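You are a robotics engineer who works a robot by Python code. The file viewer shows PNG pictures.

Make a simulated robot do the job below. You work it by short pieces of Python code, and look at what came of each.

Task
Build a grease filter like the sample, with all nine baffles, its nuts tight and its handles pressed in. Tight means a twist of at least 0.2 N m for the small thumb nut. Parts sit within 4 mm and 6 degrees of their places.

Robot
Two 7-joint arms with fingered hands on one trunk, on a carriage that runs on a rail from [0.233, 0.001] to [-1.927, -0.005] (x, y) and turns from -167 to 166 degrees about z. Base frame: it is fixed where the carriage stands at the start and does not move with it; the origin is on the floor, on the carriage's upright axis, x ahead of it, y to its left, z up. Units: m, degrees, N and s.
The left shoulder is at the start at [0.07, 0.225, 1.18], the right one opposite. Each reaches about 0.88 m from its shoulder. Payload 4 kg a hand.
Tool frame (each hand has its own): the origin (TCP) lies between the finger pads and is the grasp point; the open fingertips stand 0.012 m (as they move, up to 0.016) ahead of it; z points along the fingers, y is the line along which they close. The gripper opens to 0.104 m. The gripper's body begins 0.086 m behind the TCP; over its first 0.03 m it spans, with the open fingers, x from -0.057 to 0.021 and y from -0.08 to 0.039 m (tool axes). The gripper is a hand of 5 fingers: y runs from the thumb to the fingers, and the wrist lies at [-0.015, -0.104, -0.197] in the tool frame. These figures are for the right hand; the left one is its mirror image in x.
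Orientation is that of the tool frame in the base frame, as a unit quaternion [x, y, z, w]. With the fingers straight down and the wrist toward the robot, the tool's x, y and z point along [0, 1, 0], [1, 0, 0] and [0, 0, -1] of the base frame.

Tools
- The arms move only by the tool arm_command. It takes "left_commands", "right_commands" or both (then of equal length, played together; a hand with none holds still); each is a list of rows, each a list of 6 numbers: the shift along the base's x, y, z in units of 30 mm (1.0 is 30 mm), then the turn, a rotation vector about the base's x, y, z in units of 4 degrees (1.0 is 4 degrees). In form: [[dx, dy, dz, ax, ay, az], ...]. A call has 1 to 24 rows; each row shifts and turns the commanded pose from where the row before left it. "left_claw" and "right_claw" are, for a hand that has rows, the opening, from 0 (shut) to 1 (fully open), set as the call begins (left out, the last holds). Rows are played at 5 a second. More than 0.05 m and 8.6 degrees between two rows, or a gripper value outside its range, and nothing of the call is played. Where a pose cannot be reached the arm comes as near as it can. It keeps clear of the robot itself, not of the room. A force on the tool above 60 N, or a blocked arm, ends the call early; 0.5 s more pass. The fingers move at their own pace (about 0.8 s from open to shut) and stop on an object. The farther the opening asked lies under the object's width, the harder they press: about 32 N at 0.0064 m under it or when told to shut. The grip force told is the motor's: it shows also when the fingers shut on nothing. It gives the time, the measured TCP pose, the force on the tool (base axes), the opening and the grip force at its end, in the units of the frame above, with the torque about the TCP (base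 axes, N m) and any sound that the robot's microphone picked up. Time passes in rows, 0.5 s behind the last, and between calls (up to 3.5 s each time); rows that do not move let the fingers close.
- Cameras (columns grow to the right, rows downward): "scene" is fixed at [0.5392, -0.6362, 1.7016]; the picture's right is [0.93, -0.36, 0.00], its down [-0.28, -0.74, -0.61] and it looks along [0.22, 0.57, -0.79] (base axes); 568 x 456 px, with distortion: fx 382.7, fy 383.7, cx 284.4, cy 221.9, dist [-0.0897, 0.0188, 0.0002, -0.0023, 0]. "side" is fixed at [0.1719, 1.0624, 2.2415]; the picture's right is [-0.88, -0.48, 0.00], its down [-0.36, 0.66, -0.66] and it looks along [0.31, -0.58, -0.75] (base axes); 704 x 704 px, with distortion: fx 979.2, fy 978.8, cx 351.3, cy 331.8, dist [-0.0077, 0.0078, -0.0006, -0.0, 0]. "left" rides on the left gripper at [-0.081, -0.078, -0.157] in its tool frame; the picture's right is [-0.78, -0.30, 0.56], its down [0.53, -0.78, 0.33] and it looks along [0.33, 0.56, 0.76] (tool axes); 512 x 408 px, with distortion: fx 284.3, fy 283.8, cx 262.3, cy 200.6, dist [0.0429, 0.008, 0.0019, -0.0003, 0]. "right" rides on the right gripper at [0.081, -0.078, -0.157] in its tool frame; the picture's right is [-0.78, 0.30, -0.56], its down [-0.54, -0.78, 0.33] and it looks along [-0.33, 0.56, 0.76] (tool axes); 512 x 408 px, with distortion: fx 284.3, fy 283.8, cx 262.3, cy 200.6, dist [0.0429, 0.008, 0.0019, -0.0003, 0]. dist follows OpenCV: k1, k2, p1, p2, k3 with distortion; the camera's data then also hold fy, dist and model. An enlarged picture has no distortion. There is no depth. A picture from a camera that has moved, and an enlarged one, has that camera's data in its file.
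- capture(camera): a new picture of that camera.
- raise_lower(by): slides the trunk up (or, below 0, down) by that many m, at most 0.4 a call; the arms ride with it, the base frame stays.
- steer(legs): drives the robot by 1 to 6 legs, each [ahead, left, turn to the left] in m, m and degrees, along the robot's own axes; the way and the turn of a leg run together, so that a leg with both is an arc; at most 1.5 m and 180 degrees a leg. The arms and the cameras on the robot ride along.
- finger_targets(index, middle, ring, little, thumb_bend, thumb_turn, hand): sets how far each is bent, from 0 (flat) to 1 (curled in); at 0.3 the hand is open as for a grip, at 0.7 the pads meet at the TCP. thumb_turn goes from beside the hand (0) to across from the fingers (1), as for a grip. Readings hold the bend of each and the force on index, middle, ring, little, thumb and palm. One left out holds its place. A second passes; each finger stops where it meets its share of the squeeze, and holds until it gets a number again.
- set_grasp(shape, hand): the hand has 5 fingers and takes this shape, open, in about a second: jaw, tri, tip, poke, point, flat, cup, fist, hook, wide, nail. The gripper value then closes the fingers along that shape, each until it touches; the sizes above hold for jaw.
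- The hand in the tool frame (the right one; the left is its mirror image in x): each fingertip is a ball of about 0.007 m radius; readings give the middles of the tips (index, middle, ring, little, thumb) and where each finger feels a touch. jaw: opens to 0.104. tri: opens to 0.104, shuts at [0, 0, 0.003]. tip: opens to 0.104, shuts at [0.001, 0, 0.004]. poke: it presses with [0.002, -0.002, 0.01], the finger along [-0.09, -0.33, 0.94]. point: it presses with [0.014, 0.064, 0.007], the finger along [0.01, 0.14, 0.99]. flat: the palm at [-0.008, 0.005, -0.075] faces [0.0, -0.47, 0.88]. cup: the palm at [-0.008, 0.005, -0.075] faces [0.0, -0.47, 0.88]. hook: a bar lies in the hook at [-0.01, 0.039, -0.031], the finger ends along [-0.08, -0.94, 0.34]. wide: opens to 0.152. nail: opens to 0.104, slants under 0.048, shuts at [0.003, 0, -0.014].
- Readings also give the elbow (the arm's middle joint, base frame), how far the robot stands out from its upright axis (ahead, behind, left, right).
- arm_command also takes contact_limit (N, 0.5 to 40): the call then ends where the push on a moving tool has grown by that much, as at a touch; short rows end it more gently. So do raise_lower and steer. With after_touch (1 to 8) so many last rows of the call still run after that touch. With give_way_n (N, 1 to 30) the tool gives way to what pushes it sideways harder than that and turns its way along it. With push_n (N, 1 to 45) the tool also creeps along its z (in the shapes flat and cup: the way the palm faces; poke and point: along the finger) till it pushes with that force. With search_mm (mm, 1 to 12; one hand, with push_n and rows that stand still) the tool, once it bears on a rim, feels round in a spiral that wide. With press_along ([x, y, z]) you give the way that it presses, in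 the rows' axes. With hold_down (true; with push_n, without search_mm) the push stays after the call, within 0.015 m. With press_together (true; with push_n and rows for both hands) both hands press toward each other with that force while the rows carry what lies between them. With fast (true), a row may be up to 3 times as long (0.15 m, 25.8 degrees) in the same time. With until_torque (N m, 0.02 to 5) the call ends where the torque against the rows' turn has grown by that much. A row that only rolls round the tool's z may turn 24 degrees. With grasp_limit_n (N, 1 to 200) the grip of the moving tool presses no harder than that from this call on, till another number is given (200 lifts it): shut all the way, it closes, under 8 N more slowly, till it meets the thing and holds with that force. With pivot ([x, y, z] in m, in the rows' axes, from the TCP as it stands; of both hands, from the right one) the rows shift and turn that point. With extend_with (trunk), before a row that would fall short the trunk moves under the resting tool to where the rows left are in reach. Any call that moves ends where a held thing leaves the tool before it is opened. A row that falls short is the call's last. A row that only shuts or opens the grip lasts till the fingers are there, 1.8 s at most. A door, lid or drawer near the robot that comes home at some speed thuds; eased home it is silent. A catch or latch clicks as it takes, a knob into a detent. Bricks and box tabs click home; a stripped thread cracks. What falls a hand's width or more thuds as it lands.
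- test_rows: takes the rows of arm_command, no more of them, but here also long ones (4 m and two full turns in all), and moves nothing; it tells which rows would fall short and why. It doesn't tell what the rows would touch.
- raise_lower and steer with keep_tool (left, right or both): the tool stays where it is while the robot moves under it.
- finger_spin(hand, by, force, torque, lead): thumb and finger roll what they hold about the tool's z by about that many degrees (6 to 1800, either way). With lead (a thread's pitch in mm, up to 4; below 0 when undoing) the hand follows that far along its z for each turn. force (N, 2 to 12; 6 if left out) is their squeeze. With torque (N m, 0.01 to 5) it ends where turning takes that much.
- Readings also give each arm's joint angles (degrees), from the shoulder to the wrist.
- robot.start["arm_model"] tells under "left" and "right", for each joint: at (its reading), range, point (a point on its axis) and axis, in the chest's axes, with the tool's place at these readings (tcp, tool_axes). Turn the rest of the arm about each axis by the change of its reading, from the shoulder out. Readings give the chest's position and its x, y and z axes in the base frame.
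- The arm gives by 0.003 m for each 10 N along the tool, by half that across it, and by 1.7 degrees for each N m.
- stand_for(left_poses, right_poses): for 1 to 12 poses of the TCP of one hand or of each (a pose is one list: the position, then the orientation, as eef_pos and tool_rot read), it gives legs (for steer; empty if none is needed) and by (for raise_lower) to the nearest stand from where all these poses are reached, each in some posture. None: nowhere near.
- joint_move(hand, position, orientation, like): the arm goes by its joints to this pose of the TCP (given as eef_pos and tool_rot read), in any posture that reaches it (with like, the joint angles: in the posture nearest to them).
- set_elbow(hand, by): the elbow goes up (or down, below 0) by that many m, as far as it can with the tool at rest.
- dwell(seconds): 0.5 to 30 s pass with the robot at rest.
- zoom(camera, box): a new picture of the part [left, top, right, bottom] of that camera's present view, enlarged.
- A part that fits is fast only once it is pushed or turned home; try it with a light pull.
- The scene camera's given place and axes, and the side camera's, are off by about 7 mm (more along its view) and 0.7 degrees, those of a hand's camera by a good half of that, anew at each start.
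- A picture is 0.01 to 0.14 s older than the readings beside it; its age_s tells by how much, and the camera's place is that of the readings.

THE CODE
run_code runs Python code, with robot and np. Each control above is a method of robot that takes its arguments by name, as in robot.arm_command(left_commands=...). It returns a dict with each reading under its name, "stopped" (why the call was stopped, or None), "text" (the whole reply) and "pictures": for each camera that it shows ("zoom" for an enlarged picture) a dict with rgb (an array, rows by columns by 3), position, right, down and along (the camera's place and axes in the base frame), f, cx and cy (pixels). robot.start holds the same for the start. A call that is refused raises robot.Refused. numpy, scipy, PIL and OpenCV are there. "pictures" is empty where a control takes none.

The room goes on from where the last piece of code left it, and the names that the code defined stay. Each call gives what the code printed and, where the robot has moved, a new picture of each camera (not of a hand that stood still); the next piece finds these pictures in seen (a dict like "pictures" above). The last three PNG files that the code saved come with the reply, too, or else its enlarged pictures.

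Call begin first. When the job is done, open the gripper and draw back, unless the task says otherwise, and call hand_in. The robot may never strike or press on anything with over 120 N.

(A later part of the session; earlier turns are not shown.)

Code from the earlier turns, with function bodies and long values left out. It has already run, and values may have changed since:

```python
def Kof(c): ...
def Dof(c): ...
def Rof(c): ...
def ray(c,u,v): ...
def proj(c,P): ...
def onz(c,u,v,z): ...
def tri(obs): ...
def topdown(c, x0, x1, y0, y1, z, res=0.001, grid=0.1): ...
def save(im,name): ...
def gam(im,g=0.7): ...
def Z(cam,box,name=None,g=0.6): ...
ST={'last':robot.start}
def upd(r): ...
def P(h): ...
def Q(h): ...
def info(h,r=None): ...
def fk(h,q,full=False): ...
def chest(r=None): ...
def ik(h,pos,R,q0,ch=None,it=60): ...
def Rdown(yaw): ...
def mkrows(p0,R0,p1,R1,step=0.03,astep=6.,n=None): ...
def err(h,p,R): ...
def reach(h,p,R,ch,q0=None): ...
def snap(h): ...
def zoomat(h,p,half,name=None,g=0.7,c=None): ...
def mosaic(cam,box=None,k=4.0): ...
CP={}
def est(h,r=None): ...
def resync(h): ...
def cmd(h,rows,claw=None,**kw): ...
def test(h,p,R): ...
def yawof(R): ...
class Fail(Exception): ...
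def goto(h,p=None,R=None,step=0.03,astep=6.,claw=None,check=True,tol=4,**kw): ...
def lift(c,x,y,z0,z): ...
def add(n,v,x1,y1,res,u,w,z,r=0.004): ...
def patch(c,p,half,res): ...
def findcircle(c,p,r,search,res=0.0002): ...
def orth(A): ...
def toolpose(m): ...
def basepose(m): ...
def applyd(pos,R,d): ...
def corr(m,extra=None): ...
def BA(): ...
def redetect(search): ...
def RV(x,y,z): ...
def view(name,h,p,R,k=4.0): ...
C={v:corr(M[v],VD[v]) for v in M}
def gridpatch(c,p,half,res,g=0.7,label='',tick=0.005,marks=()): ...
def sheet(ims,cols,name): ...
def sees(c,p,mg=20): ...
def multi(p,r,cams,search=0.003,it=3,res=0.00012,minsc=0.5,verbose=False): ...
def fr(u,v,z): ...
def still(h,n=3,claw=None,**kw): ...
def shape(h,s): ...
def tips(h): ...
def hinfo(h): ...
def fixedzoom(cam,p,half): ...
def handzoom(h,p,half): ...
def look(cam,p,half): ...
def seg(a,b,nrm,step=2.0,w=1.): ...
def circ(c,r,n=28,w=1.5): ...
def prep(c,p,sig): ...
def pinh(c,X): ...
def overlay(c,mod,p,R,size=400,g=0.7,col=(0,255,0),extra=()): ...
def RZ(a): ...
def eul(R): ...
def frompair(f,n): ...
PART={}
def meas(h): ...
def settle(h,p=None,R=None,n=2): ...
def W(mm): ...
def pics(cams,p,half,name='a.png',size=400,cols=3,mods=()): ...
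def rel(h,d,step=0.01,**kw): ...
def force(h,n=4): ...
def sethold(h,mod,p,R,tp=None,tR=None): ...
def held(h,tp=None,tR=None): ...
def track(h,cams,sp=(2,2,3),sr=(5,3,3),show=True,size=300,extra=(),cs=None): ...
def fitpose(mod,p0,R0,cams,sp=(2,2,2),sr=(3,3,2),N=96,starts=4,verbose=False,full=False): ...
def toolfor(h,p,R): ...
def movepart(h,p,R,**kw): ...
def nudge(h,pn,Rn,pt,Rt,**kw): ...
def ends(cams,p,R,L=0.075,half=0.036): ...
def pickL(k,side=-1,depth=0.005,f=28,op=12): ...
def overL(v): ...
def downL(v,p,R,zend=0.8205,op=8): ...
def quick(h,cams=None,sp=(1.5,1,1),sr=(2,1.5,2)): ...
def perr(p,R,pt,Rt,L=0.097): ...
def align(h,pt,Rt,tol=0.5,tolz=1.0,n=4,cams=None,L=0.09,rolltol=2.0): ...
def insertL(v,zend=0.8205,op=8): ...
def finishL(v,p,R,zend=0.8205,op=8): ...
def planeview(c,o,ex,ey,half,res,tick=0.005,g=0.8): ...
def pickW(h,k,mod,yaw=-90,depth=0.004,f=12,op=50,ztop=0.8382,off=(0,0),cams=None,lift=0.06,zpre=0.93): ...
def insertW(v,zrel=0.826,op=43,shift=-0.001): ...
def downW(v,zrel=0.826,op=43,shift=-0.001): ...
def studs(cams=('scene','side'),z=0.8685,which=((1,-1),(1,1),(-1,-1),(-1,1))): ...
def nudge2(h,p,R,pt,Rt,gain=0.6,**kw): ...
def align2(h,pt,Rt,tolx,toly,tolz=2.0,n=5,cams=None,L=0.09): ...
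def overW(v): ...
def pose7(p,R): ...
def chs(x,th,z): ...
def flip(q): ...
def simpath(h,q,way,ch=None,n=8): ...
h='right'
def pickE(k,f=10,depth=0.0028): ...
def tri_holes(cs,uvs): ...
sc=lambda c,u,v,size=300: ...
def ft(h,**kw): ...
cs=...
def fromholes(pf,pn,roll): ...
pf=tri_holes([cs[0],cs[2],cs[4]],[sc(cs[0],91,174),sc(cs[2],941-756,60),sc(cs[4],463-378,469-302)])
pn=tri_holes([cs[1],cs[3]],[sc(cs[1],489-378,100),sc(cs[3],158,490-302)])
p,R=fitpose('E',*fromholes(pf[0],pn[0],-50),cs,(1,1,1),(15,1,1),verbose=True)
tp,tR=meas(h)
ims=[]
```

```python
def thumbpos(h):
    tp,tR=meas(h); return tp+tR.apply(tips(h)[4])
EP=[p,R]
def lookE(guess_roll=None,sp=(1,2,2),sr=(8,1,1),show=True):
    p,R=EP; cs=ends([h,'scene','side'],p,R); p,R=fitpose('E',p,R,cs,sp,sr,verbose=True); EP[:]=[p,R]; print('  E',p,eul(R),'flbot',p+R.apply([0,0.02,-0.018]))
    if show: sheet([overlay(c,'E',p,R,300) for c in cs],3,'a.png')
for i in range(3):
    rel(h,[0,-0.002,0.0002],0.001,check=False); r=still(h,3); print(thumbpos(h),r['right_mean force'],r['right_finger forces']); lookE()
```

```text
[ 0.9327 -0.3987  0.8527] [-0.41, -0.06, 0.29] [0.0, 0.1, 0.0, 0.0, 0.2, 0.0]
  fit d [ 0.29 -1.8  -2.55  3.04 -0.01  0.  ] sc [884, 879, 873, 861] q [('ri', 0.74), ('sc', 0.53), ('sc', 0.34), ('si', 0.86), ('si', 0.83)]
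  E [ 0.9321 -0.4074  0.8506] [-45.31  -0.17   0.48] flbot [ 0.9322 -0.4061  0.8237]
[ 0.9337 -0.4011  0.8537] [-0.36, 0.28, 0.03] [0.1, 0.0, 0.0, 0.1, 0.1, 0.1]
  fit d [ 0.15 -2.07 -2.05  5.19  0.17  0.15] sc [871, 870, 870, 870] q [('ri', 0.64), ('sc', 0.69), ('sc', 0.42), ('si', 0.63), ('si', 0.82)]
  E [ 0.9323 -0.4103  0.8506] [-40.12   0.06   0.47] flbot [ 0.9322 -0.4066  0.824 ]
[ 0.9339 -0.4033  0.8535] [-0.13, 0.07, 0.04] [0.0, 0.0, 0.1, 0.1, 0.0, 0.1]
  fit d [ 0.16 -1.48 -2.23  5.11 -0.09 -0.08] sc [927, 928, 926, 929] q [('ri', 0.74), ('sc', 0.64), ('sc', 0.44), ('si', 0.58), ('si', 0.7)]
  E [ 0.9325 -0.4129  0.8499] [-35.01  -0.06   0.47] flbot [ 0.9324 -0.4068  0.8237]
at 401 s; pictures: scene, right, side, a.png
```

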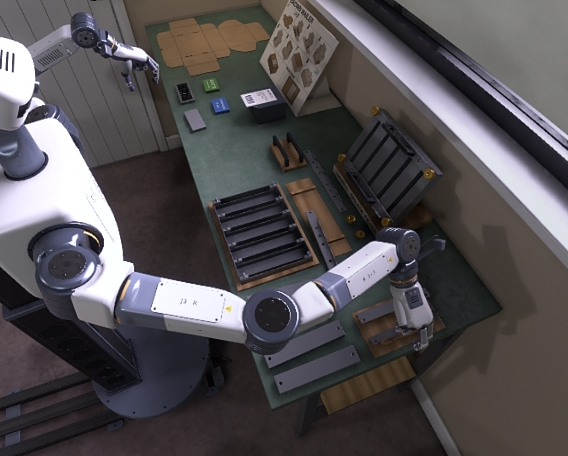

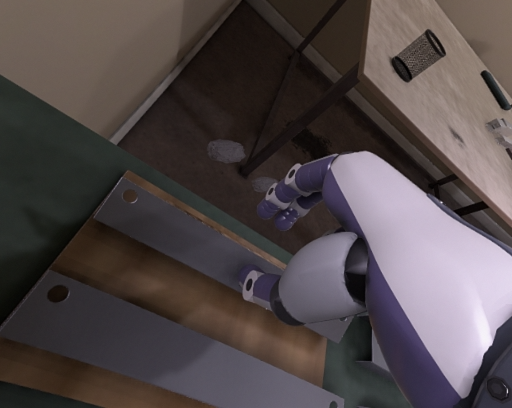

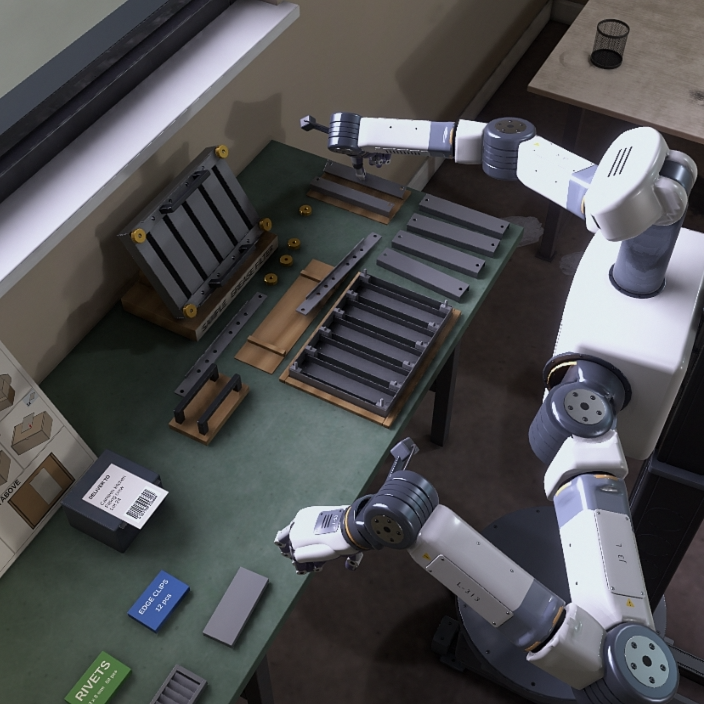

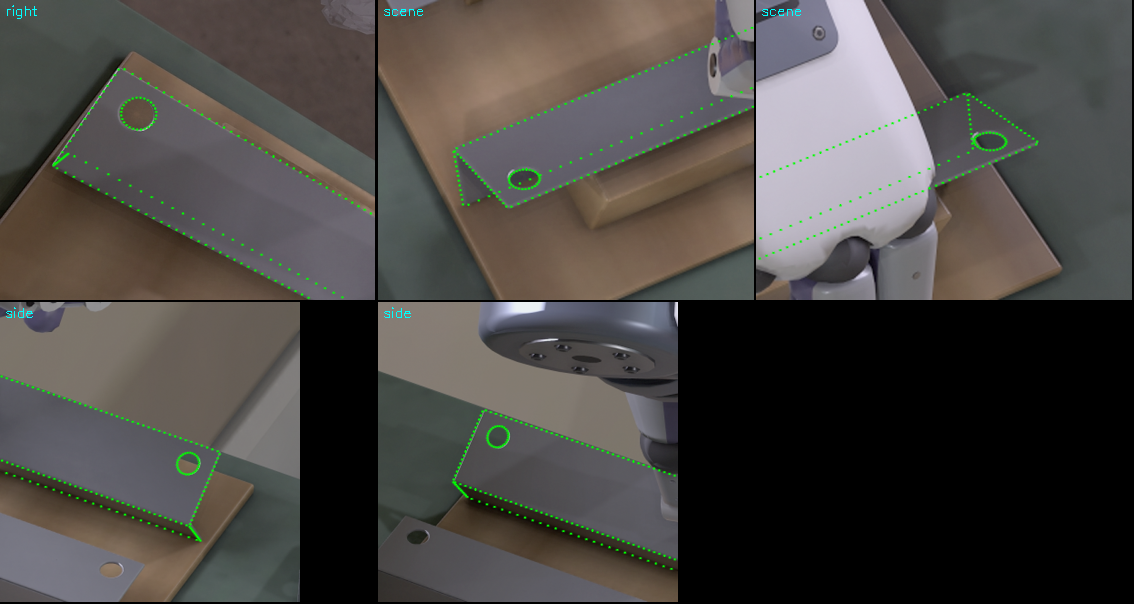

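```python
for i in range(4):
    f=ST['last']['right_finger forces'][4]
    rel(h,[0,-0.002,0.0006 if f>3.5 else 0.0002 if f>1.5 else 0],0.001,check=False,tol=6); r=still(h,3); print(thumbpos(h),r['right_mean force'],r['right_finger forces']); lookE(sr=(10,1,1))
    if r['right_finger forces'][4]>7: break
```

```text
[ 0.9326 -0.4057  0.854 ] [-0.12, 0.03, 0.18] [0.0, 0.0, 0.0, 0.0, 0.3, 0.0]
  fit d [-0.23 -0.5  -0.34  3.33  0.24 -0.25] sc [1004, 1004, 1003, 1004] q [('ri', 0.87), ('sc', 0.72), ('sc', 0.45), ('si', 0.62), ('si', 0.74)]
  E [ 0.9322 -0.4135  0.8499] [-31.68   0.01   0.13] flbot [ 0.9322 -0.4059  0.8241]
[ 0.9333 -0.4072  0.8546] [0.05, 0.86, 0.62] [0.1, 0.1, 0.0, 0.0, 0.7, 0.1]
  fit d [ 0.03  0.04 -0.01  0.03 -0.01  0.03] sc [964, 964, 963, 963] q [('ri', 0.7), ('sc', 0.73), ('sc', 0.43), ('si', 0.63), ('si', 0.75)]
  E [ 0.9323 -0.4135  0.8499] [-31.64   0.02   0.16] flbot [ 0.9322 -0.4059  0.824 ]
[ 0.934  -0.4071  0.8539] [-0.25, 1.52, 1.65] [0.0, 0.1, 0.0, 0.1, 2.7, 0.0]
  fit d [ 0.02 -0.07 -0.05 -0.35  0.02 -0.02] sc [959, 960, 960, 959] q [('ri', 0.67), ('sc', 0.71), ('sc', 0.4), ('si', 0.64), ('si', 0.79)]
  E [ 0.9323 -0.4136  0.8499] [-32.     0.03   0.14] flbot [ 0.9323 -0.4061  0.824 ]
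[ 0.934  -0.407   0.8544] [0.03, 2.06, 1.98] [0.0, 0.0, 0.0, 0.1, 2.8, 0.0]
  fit d [-0.04 -0.01 -0.01  0.06  0.    0.02] sc [964, 963, 963, 964] q [('ri', 0.69), ('sc', 0.74), ('sc', 0.42), ('si', 0.61), ('si', 0.78)]
  E [ 0.9323 -0.4136  0.8499] [-31.94   0.04   0.15] flbot [ 0.9322 -0.4061  0.824 ]
at 408 s; pictures: scene, right, side, a.png
```

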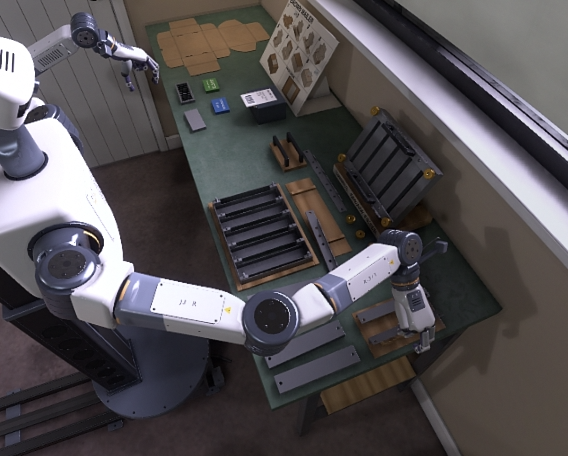

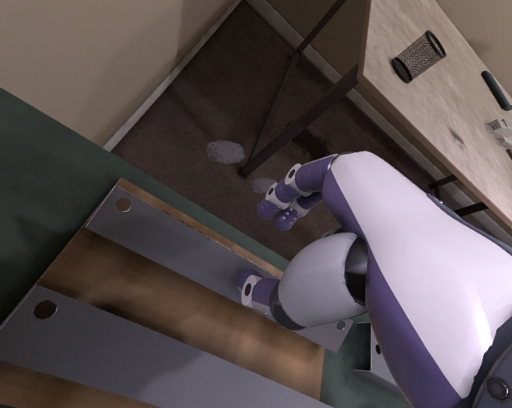

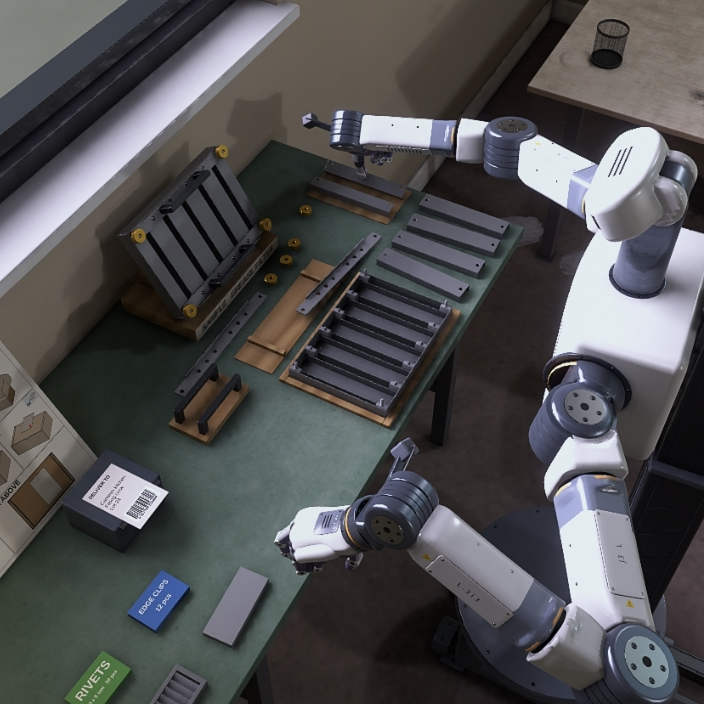

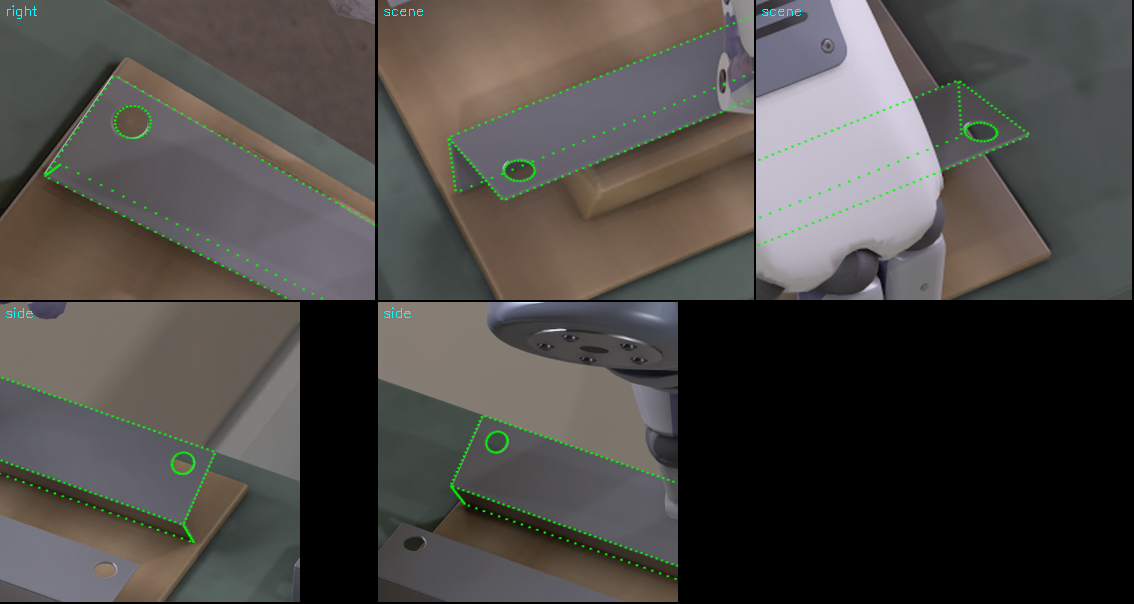

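```python
for i in range(4):
    f=ST['last']['right_finger forces'][4]; fz=ST['last']['right_mean force'][2]
    rel(h,[0,-0.002,0.0012 if fz>2.5 else 0.0008 if fz>1.5 else 0.0002],0.001,check=False,tol=6); r=still(h,3); print(thumbpos(h),P(h),r['right_mean force'],r['right_finger forces']); lookE(sr=(10,1,1))
    if r['right_finger forces'][4]>7: break
```

```text
[ 0.9337 -0.4088  0.8561] [ 0.9317 -0.4254  0.8598] [0.35, 2.37, 2.52] [0.0, 0.0, 0.1, 0.0, 3.5, 0.0]
  fit d [ 0.01 -0.13 -0.22  0.49 -0.03 -0.02] sc [918, 918, 918, 918] q [('ri', 0.47), ('sc', 0.71), ('sc', 0.35), ('si', 0.64), ('si', 0.8)]
  E [ 0.9323 -0.4138  0.8497] [-31.45   0.01   0.15] flbot [ 0.9322 -0.4061  0.8239]
[ 0.9339 -0.4118  0.8572] [ 0.9322 -0.4284  0.8618] [0.62, 1.94, 2.32] [0.1, 0.1, 0.0, 0.1, 3.0, 0.0]
  fit d [-0.07 -0.08 -0.82  9.54  0.01  0.04] sc [922, 920, 919, 921] q [('ri', 0.4), ('sc', 0.77), ('sc', 0.45), ('si', 0.69), ('si', 0.73)]
  E [ 0.9322 -0.4143  0.8491] [-21.91   0.04   0.19] flbot [ 0.9321 -0.4024  0.8249]
[ 0.9332 -0.4171  0.8586] [ 0.9324 -0.4314  0.8613] [0.02, 0.56, 0.56] [0.0, 0.0, 0.0, 0.0, 0.7, 0.0]
  fit d [ 0.1  -0.05 -1.62 16.81  0.04 -0.07] sc [980, 981, 981, 979] q [('ri', 0.29), ('sc', 0.86), ('sc', 0.72), ('si', 0.67), ('si', 0.75)]
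  E [ 0.9323 -0.4149  0.8476] [-5.1   0.05  0.11] flbot [ 0.9322 -0.3966  0.8279]
[ 0.9326 -0.418   0.8581] [ 0.9313 -0.4321  0.8605] [0.19, 0.47, 0.43] [0.1, 0.0, 0.1, 0.0, 0.5, 0.1]
  fit d [-0.11  0.23  0.22 -1.32 -0.02  0.11] sc [1112, 1109, 1108, 1110] q [('ri', 0.71), ('sc', 0.89), ('sc', 0.66), ('si', 0.7), ('si', 0.69)]
  E [ 0.9322 -0.4147  0.8478] [-6.42  0.04  0.22] flbot [ 0.9321 -0.3968  0.8277]
at 415 s; pictures: scene, right, side, a.png
```

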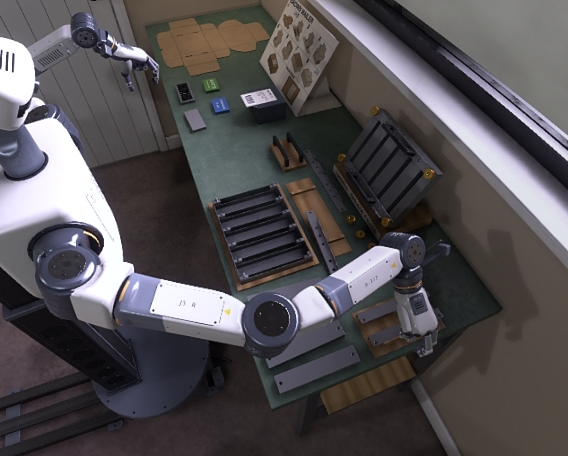

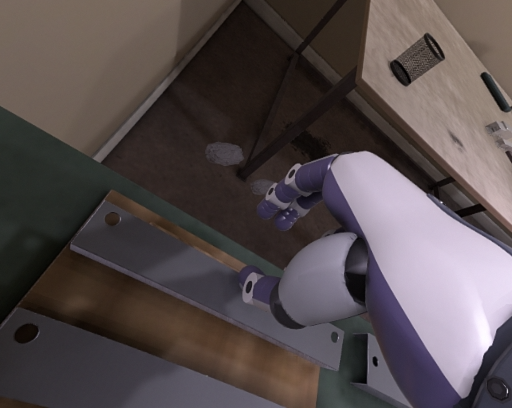

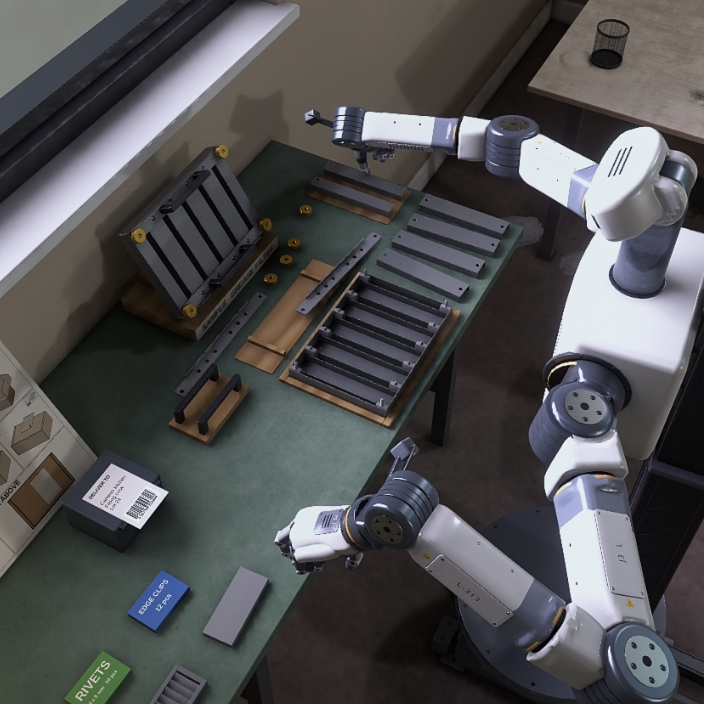

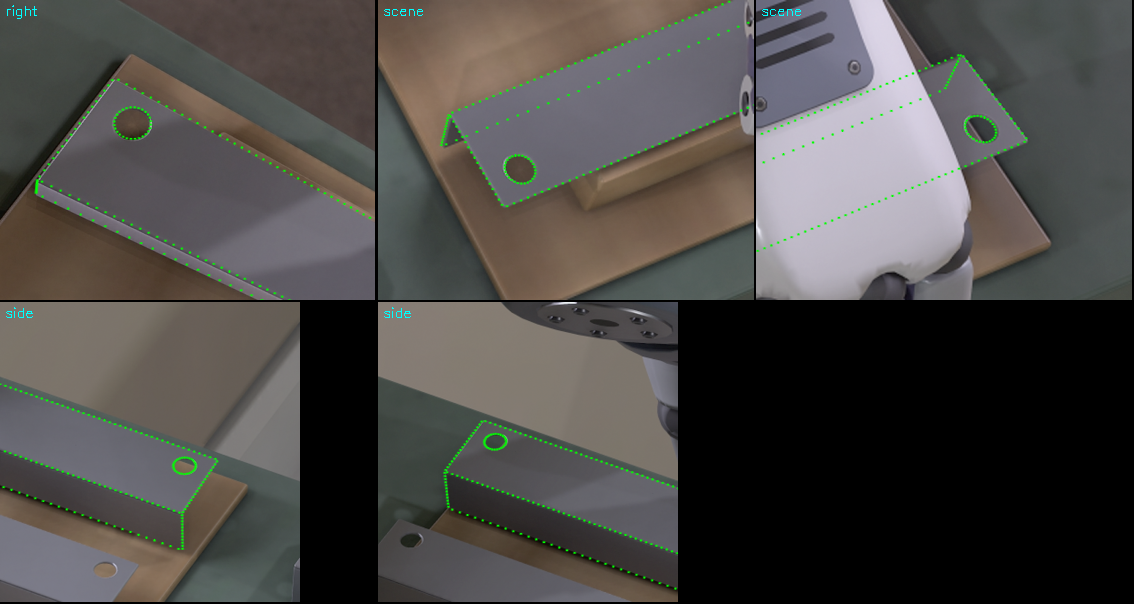

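```python
resync(h)
rel(h,[0,0.001,-0.0015],0.001,check=False,tol=6); r=still(h,3); print(thumbpos(h),P(h),r['right_mean force'],r['right_finger forces'])
for k in range(3):
    if r['right_finger forces'][4]<2.5: rel(h,[0,0.0005,-0.001],0.001,check=False,tol=6); r=still(h,3); print(thumbpos(h),P(h),r['right_mean force'],r['right_finger forces'],r['right_touch'])
lookE()
for i in range(2):
    rel(h,[0,-0.0025,0],0.001,check=False,tol=6); r=still(h,3); print(thumbpos(h),P(h),r['right_mean force'],r['right_finger forces'],r['right_touch']); lookE()
```

```text
[ 0.9334 -0.4192  0.8567] [ 0.9319 -0.4313  0.8596] [0.07, -0.16, 1.73] [0.1, 0.0, 0.0, 0.0, 1.3, 0.0]
[ 0.9335 -0.4186  0.8568] [ 0.9323 -0.4308  0.8601] [0.14, 0.13, 3.19] [0.1, 0.0, 0.1, 0.0, 3.4, 0.1] [None, None, None, None, [0.0047, -0.0144, 0.0119]]
  fit d [ 0.06 -0.11 -0.69  6.11  0.02 -0.08] sc [1024, 1024, 1023, 1023] q [('ri', 0.36), ('sc', 0.9), ('sc', 0.74), ('si', 0.67), ('si', 0.73)]
  E [ 0.9322 -0.4149  0.8471] [-0.31  0.06  0.15] flbot [ 0.9322 -0.395   0.829 ]
[ 0.933  -0.4196  0.857 ] [ 0.931  -0.4319  0.8597] [0.28, 0.66, 3.56] [0.1, 0.0, 0.0, 0.0, 3.5, 0.0] [None, None, None, None, [0.004, -0.0159, 0.012]]
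  fit d [ 0.13 -0.12 -0.04 -0.47 -0.03 -0.06] sc [1122, 1120, 1121, 1121] q [('ri', 0.78), ('sc', 0.9), ('sc', 0.78), ('si', 0.63), ('si', 0.71)]
  E [ 0.9324 -0.415   0.8471] [-0.77  0.03  0.09] flbot [ 0.9323 -0.3952  0.8288]
[ 0.9334 -0.4208  0.8577] [ 0.9301 -0.4344  0.8599] [0.01, 1.1, 3.56] [0.0, 0.0, 0.0, 0.0, 4.5, 0.0] [None, None, None, None, [0.0047, -0.0152, 0.0124]]
  fit d [-0.19  0.11  0.09  0.45  0.02  0.05] sc [1149, 1149, 1148, 1149] q [('ri', 0.9), ('sc', 0.9), ('sc', 0.71), ('si', 0.69), ('si', 0.73)]
  E [ 0.9322 -0.4149  0.8472] [-0.32  0.05  0.14] flbot [ 0.9321 -0.395   0.8291]
at 420 s; pictures: scene, side, a.png
```

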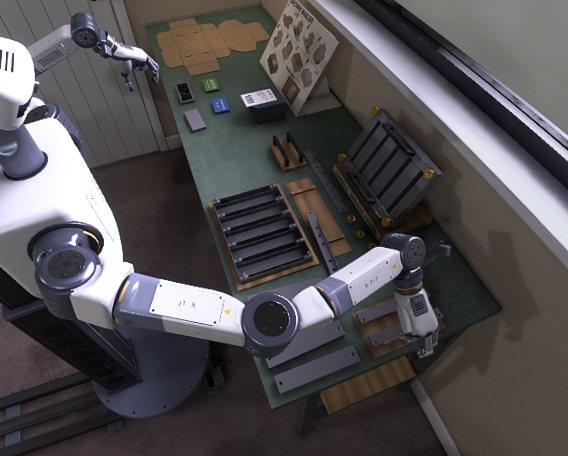

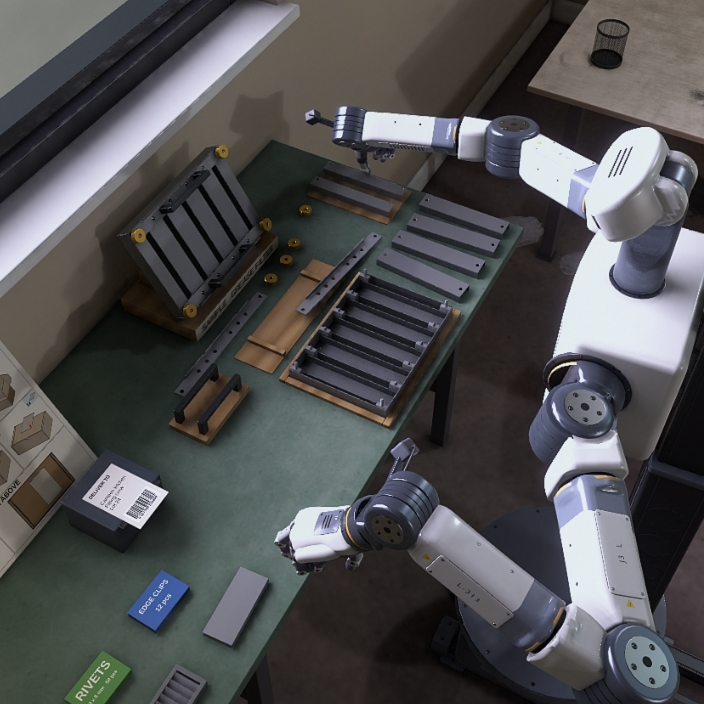

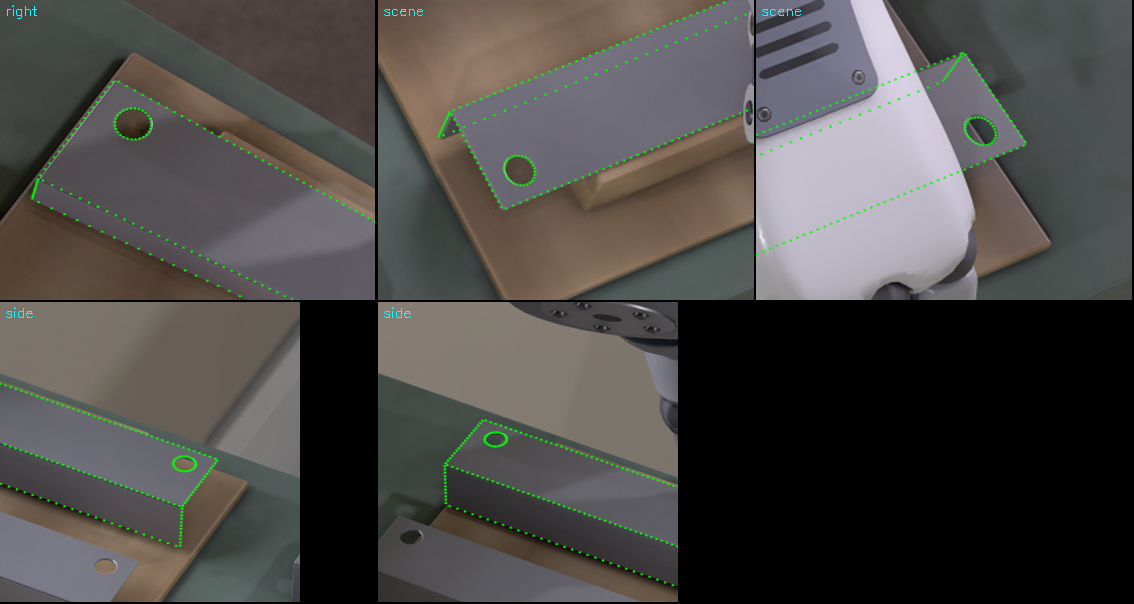

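```python
def touchpt(h,i=4):
    t=ST['last'].get(h+'_touch'); 
    if not t or t[i] is None: return None
    tp,tR=meas(h); return tp+tR.apply(t[i])
c0=touchpt(h); print(c0,CP[h][0],P(h))
for rx,ry in [(34,0),(34,-8),(34,-15),(45,-15)]:
    dR=RV(0,ry,0)*RV(rx,0,0); pt=c0+[0,0.007,0]+dR.apply(CP[h][0]-c0)
    print(rx,ry,test(h,pt,dR*CP[h][1])['text'][:110].replace('\n',' '),ik(h,pt,dR*CP[h][1],ST['last']['right_joint angles'])[0].round())
cs0=ends([h,'scene','side'],*PART['E0']); p0,R0=fitpose('E',*PART['E0'],cs0,(1,1,1),(5,1,1),verbose=True); print('E0',p0,eul(R0))
sheet([overlay(c,'E',p0,R0,260) for c in cs0],3,'a.png')
```

```text
[ 0.9367 -0.4197  0.8469] [ 0.9313 -0.4356  0.858 ] [ 0.9301 -0.4344  0.8599]
34 0 every row is in reach right fingertips at the last pose, as now bent (base frame): [[0.938, -0.464, 0.825], [0 [ 77.  39. -68.  29.  66. -87.  85.]
34 -8 every row is in reach right fingertips at the last pose, as now bent (base frame): [[0.941, -0.464, 0.825], [0 [ 72.  48. -67.  47.  67. -81.  94.]
34 -15 every row is in reach right fingertips at the last pose, as now bent (base frame): [[0.943, -0.464, 0.826], [0 [ 67.  53. -63.  58.  65. -76.  99.]
45 -15 every row is in reach right fingertips at the last pose, as now bent (base frame): [[0.946, -0.459, 0.817], [0 [ 66.  52. -58.  49.  76. -74.  87.]
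  fit d [-0.12 -0.15 -0.27 -3.02  0.06  0.02] sc [1147, 1145, 1146, 1145] q [('ri', 1.06), ('sc', 1.0), ('sc', 0.26), ('si', 0.78), ('si', 0.87)]
E0 [ 0.932  -0.3554  0.8477] [-3.02  0.06  0.18]
at 420 s; pictures: scene, side, a.png
```

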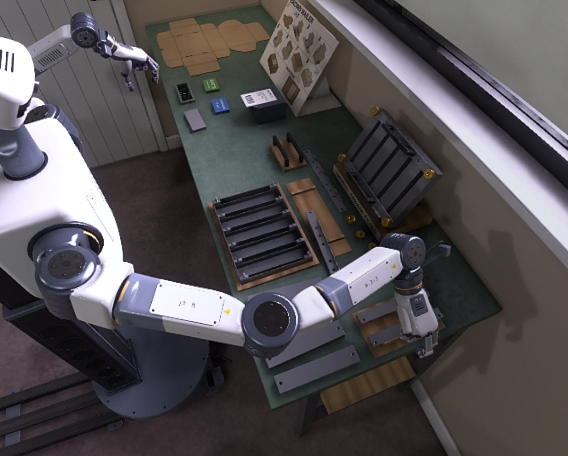

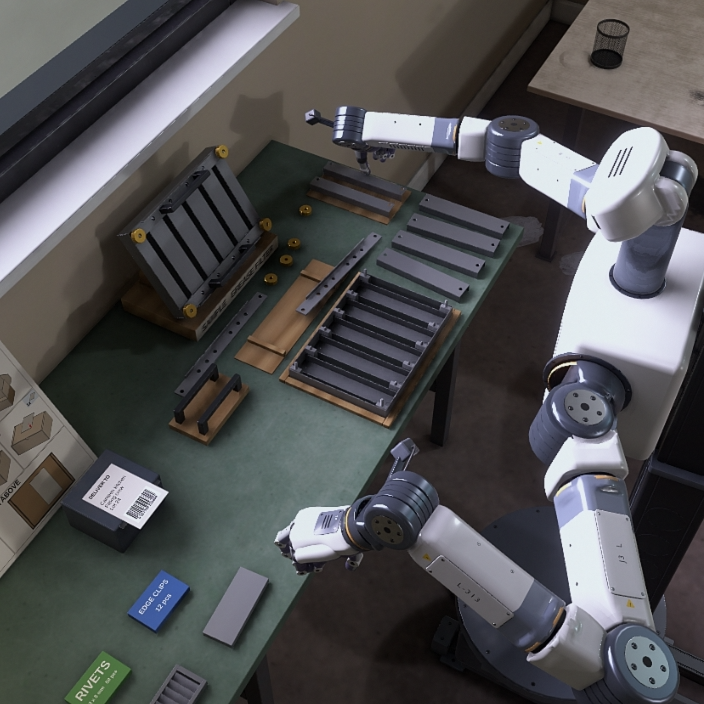

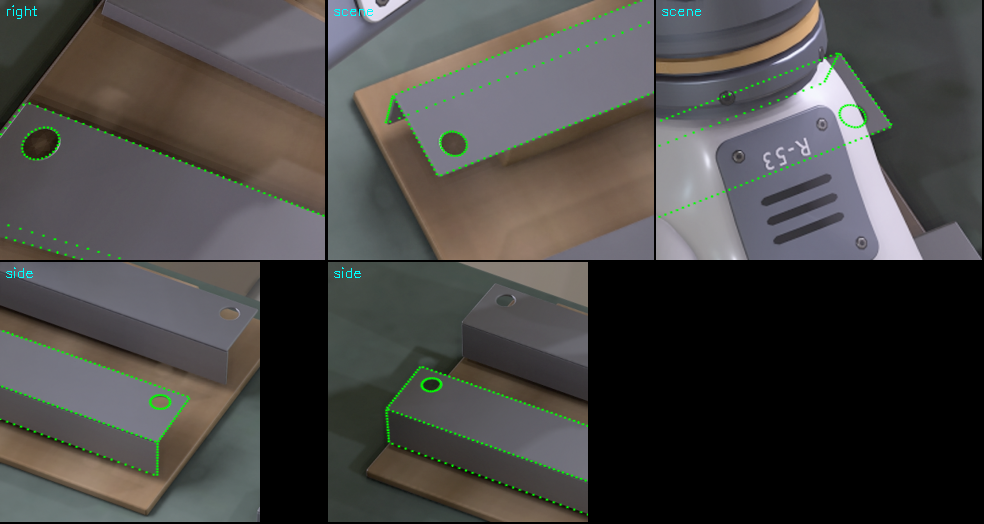

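```python
def rep():
    r=still(h,3); c=touchpt(h); print('  F',r[h+'_mean force'],'th',r[h+'_finger forces'][4],'touch',c,r.get(h+'_touch',[None]*5)[4],'tilt',eul(Q(h)*Rdown(-90).inv())); return r,c
ft(h,index=0.25,middle=0.25); r,c=rep()
for i in range(4):
    if c[1]>-0.4150: break
    rel(h,[0,0.0025,0],0.001,check=False,tol=6); r,c=rep()
lookE()
for i in range(4):
    fz=r[h+'_finger forces'][4]; dR=RV(4,0,0)*RV(0,-1,0)
    goto(h,c+dR.apply(CP[h][0]-c)+[0,np.clip(-0.4135-c[1],-0.001,0.001),np.clip((fz-3)*0.0003,-0.0008,0.001)],dR*CP[h][1],astep=1.5,check=False,tol=6); r,c2=rep()
    if c2 is None: break
    c=c2
lookE()
```

```text
F [0.17, 1.17, 3.74] th 4.6 touch [ 0.9364 -0.4182  0.8473] [0.0044, -0.0167, 0.012] tilt [-3.67 -0.24 -0.22]
  F [0.16, 0.17, 3.57] th 4.1 touch [ 0.9367 -0.4186  0.8473] [0.0042, -0.015, 0.0115] tilt [-3.67 -0.24 -0.22]
  F [-0.07, -0.55, 1.67] th 2.8 touch [ 0.9363 -0.4189  0.8472] [0.0046, -0.0129, 0.0114] tilt [-3.67 -0.12 -0.23]
  F [-0.06, -0.92, 2.32] th 2.4 touch [ 0.9377 -0.4159  0.8472] [0.0043, -0.0133, 0.0112] tilt [-3.67 -0.12 -0.23]
  F [-0.09, -1.0, 2.12] th 2.6 touch [ 0.9373 -0.4151  0.8476] [0.0052, -0.0115, 0.0109] tilt [-3.67 -0.12 -0.23]
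  fit d [ 0.12  0.97  0.01 -0.05  0.01  0.14] sc [1070, 1069, 1069, 1070] q [('ri', 0.65), ('sc', 0.88), ('sc', 0.65), ('si', 0.66), ('si', 0.75)]
  E [ 0.9323 -0.4139  0.8472] [-0.37  0.06  0.28] flbot [ 0.9322 -0.394   0.829 ]
  F [0.34, -0.46, 3.76] th 3.8 touch [ 0.9368 -0.4124  0.8479] [0.0055, -0.0139, 0.0109] tilt [-0.23 -1.03 -0.23]
  F [-0.35, -0.57, 3.5] th 3.5 touch [ 0.9363 -0.4145  0.8472] [0.005, -0.0122, 0.0118] tilt [ 3.91 -2.05 -0.41]
  F [0.23, -0.16, 2.41] th 2.2 touch [ 0.9343 -0.4118  0.8476] [0.0028, -0.0138, 0.0118] tilt [ 8.28 -3.06 -0.57]
  F [0.16, -0.39, 2.01] th 2.5 touch [ 0.9279 -0.4123  0.8479] [-0.004, -0.0144, 0.0107] tilt [11.97 -3.95 -0.76]
  fit d [ 0.09  0.21 -0.06 -0.5  -0.   -0.06] sc [1183, 1183, 1182, 1182] q [('ri', 0.88), ('sc', 1.03), ('sc', 0.75), ('si', 0.72), ('si', 0.68)]
  E [ 0.9324 -0.4137  0.8471] [-0.87  0.06  0.22] flbot [ 0.9323 -0.394   0.8288]
at 436 s; pictures: scene, right, side, a.png
```

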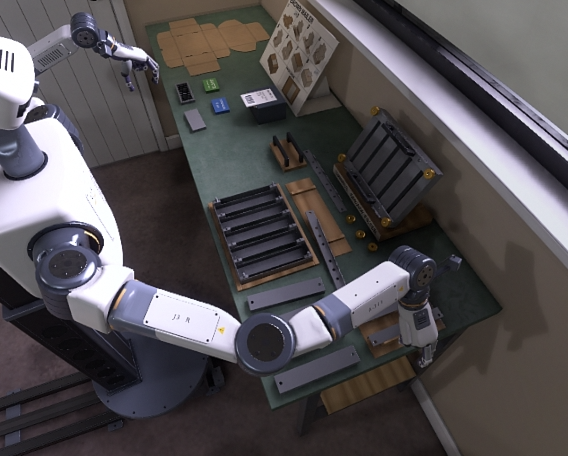

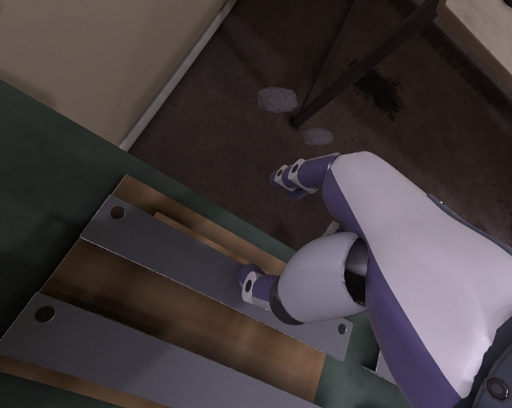

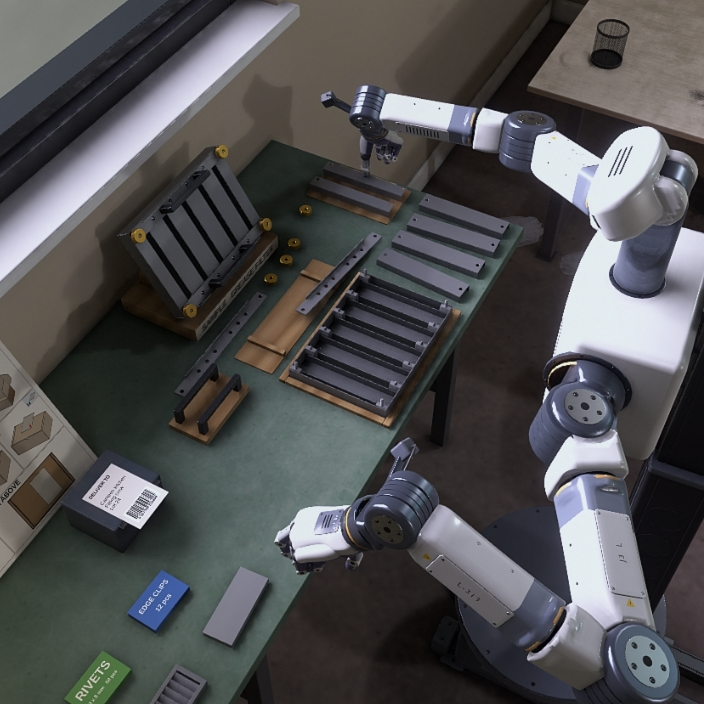

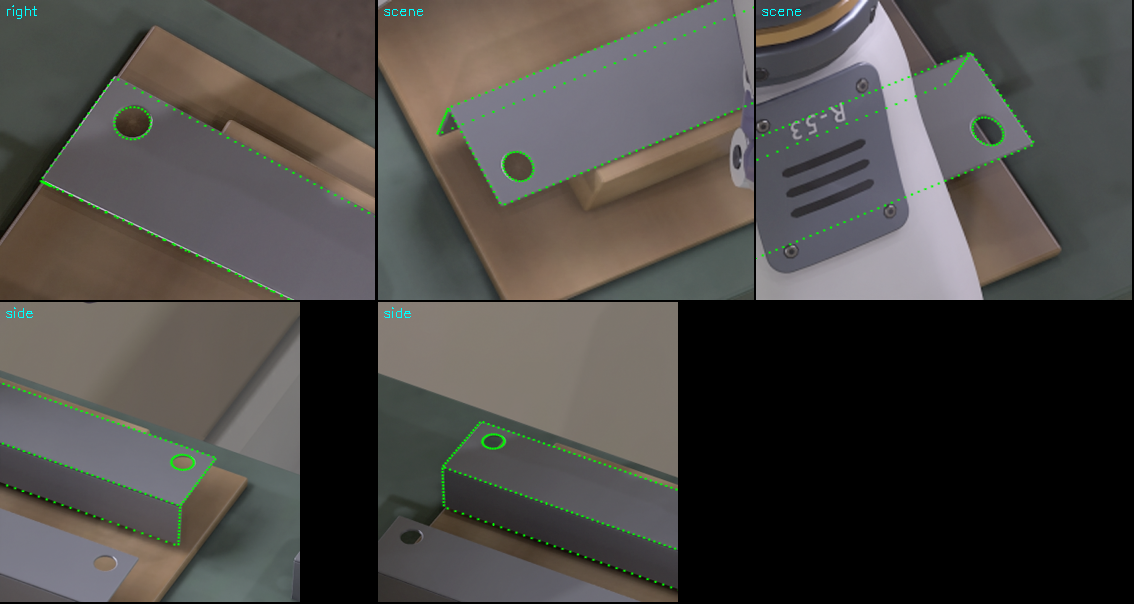

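```python
for i in range(4):
    fz=r[h+'_finger forces'][4]; dR=RV(4,0,0); c=np.array([0.9325,c[1],c[2]])
    goto(h,c+dR.apply(CP[h][0]-c)+[0,np.clip(-0.4135-c[1],-0.001,0.0005),np.clip((fz-3.2)*0.0003,-0.0008,0.001)],dR*CP[h][1],astep=1.5,check=False,tol=6); r,c2=rep()
    if c2 is None: break
    c=c2
lookE(show=False)
for i in range(6):
    fz=r[h+'_mean force'][2]
    rel(h,[0,-0.002,np.clip((fz-3.2)*0.0003,-0.0008,0.001)],0.001,check=False,tol=6); r,c=rep(); lookE()
    if c is None or c[1]<-0.4215 or EP[0][1]<-0.4245: break
```

```text
F [-0.1, -0.23, 3.18] th 3.2 touch [ 0.9278 -0.4139  0.8471] [-0.005, -0.0137, 0.0112] tilt [16.02 -3.79 -1.  ]
  F [0.48, -0.19, 3.43] th 3.4 touch [ 0.9273 -0.4129  0.8483] [-0.0051, -0.0151, 0.0106] tilt [20.1  -3.85 -1.26]
  F [0.43, -0.37, 2.88] th 3.1 touch [ 0.9275 -0.4126  0.8463] [-0.005, -0.0152, 0.0116] tilt [24.31 -3.53 -1.58]
  F [0.22, 0.22, 1.71] th 1.7 touch [ 0.9272 -0.4143  0.8485] [-0.0043, -0.014, 0.0106] tilt [28.21 -3.7  -1.76]
  fit d [-0.14  0.18  0.14  0.09 -0.05  0.1 ] sc [1002, 1002, 1001, 1002] q [('ri', 1.16), ('sc', 0.81), ('sc', 0.11), ('si', 0.75), ('si', 0.63)]
  E [ 0.9322 -0.4135  0.8472] [-0.78  0.01  0.31] flbot [ 0.9321 -0.3938  0.829 ]
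  F [-0.25, 0.3, 1.95] th 1.9 touch [ 0.9284 -0.4157  0.8471] [-0.0043, -0.0145, 0.0114] tilt [28.21 -3.7  -1.76]
  fit d [ 0.03 -0.23 -0.16  0.15  0.13 -0.11] sc [920, 919, 918, 920] q [('ri', 0.9), ('sc', 0.72), ('sc', 0.11), ('si', 0.75), ('si', 0.69)]
  E [ 0.9323 -0.4138  0.8471] [-0.63  0.14  0.2 ] flbot [ 0.9322 -0.394   0.8289]
  F [-0.21, 0.7, 2.15] th 2.1 touch [ 0.9287 -0.4156  0.8476] [-0.0036, -0.0169, 0.0113] tilt [28.21 -3.61 -1.62]
  fit d [ 0.05  0.17  0.25 -0.03 -0.18  0.15] sc [830, 831, 831, 831] q [('ri', 0.89), ('sc', 0.54), ('sc', 0.07), ('si', 0.75), ('si', 0.59)]
  E [ 0.9323 -0.4136  0.8473] [-0.66 -0.04  0.36] flbot [ 0.9322 -0.3938  0.8291]
  F [-0.07, 0.75, 2.49] th 2.3 touch [ 0.9283 -0.4184  0.8475] [-0.0041, -0.0157, 0.011] tilt [28.21 -3.7  -1.76]
  fit d [ 0.06 -0.2  -0.22  0.21  0.16 -0.15] sc [849, 849, 848, 849] q [('ri', 0.91), ('sc', 0.5), ('sc', 0.08), ('si', 0.76), ('si', 0.68)]
  E [ 0.9324 -0.4138  0.8471] [-0.46  0.11  0.2 ] flbot [ 0.9323 -0.3939  0.829 ]
  F [-0.13, 0.74, 2.05] th 2.3 touch [ 0.926  -0.4196  0.8472] [-0.0054, -0.0168, 0.0118] tilt [28.21 -3.7  -1.76]
  fit d [-0.58 -0.16  0.04 -0.57  0.12 -0.08] sc [912, 911, 912, 911] q [('ri', 1.17), ('sc', 0.43), ('sc', 0.09), ('si', 0.72), ('si', 0.7)]
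  E [ 0.9318 -0.414   0.8472] [-1.03  0.23  0.12] flbot [ 0.9317 -0.3943  0.8288]
  F [0.16, 0.68, 4.02] th 3.7 touch [ 0.9278 -0.4198  0.8469] [-0.0049, -0.0185, 0.0121] tilt [28.33 -3.81 -1.79]
  fit d [ 1.42  0.    0.06 -0.12 -0.14  0.09] sc [816, 812, 815, 808] q [('ri', 1.17), ('sc', 0.43), ('sc', 0.12), ('si', 0.52), ('si', 0.54)]
  E [ 0.9332 -0.4139  0.8472] [-1.14  0.09  0.22] flbot [ 0.9331 -0.3943  0.8288]
  F [-0.28, 0.51, 1.76] th 1.3 touch [ 0.9282 -0.4256  0.8465] [-0.0045, -0.0157, 0.0113] tilt [28.21 -3.7  -1.76]
  fit d [ 0.06 -5.82  1.69 15.24  1.53 -2.1 ] sc [499, 487, 498, 503] q [('ri', 0.24), ('sc', 0.53), ('sc', 0.1), ('si', 0.33), ('si', 0.4)]
  E [ 0.9333 -0.4197  0.849 ] [14.07  1.84 -1.69] flbot [ 0.9336 -0.396   0.8364]
at 451 s; pictures: scene, right, side, a.png
```

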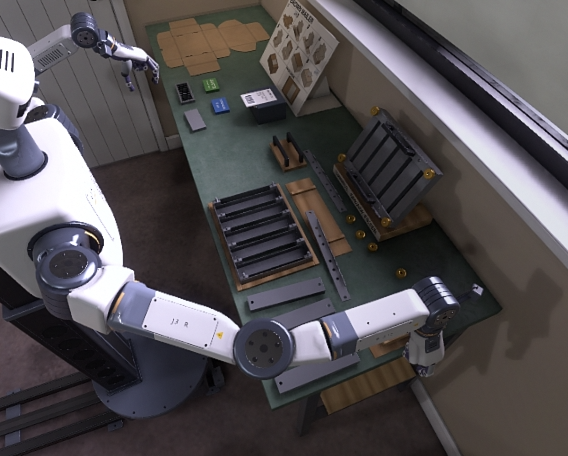

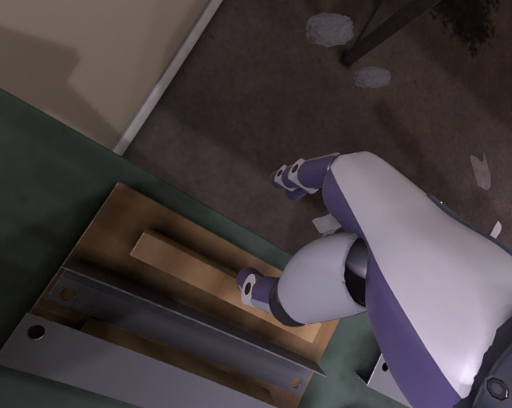

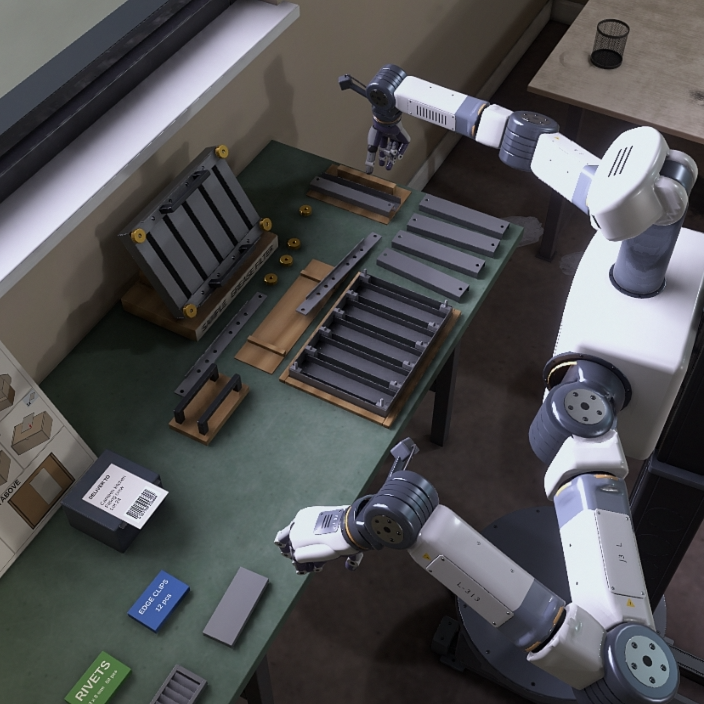

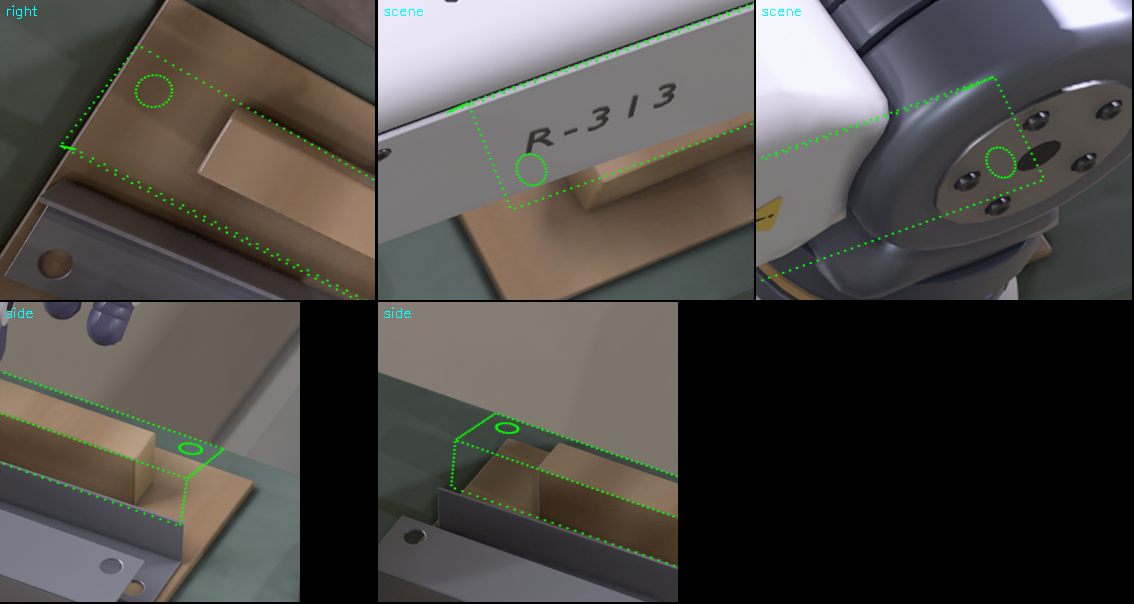

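```python
resync(h); rel(h,[0,0,0.03],0.01,tol=8); rel(h,[0,0,0.04],0.02)
goto(h,[0.90,-0.42,0.95],Rdown(-90)); shape(h,'tri'); still(h,4,W(36))
cs0=ends([h,'scene','side'],*PART['E0']); p0,R0=fitpose('E',*PART['E0'],cs0,(1,1,1),(5,1,1),verbose=True); print('E0',p0,eul(R0))
c=look(h,np.array([0.93,-0.385,0.83]),0.12); c2=look('side',np.array([0.93,-0.385,0.83]),0.12)
sheet([gam(topdown(x,0.81,1.05,-0.45,-0.32,0.8252,0.0003,0.05),0.55) for x in (c,c2)],2,'a.png')
```

```text
fit d [ 0.15 -0.4  -0.53 -3.47  0.12 -0.12] sc [1313, 1312, 1310, 1313] q [('ri', 0.86), ('ri', 0.8), ('sc', 1.08), ('sc', 0.08), ('si', 0.98), ('si', 0.88)]
E0 [ 0.9323 -0.3557  0.8474] [-3.47  0.12  0.04]
at 458 s; pictures: scene, right, side, a.png
```

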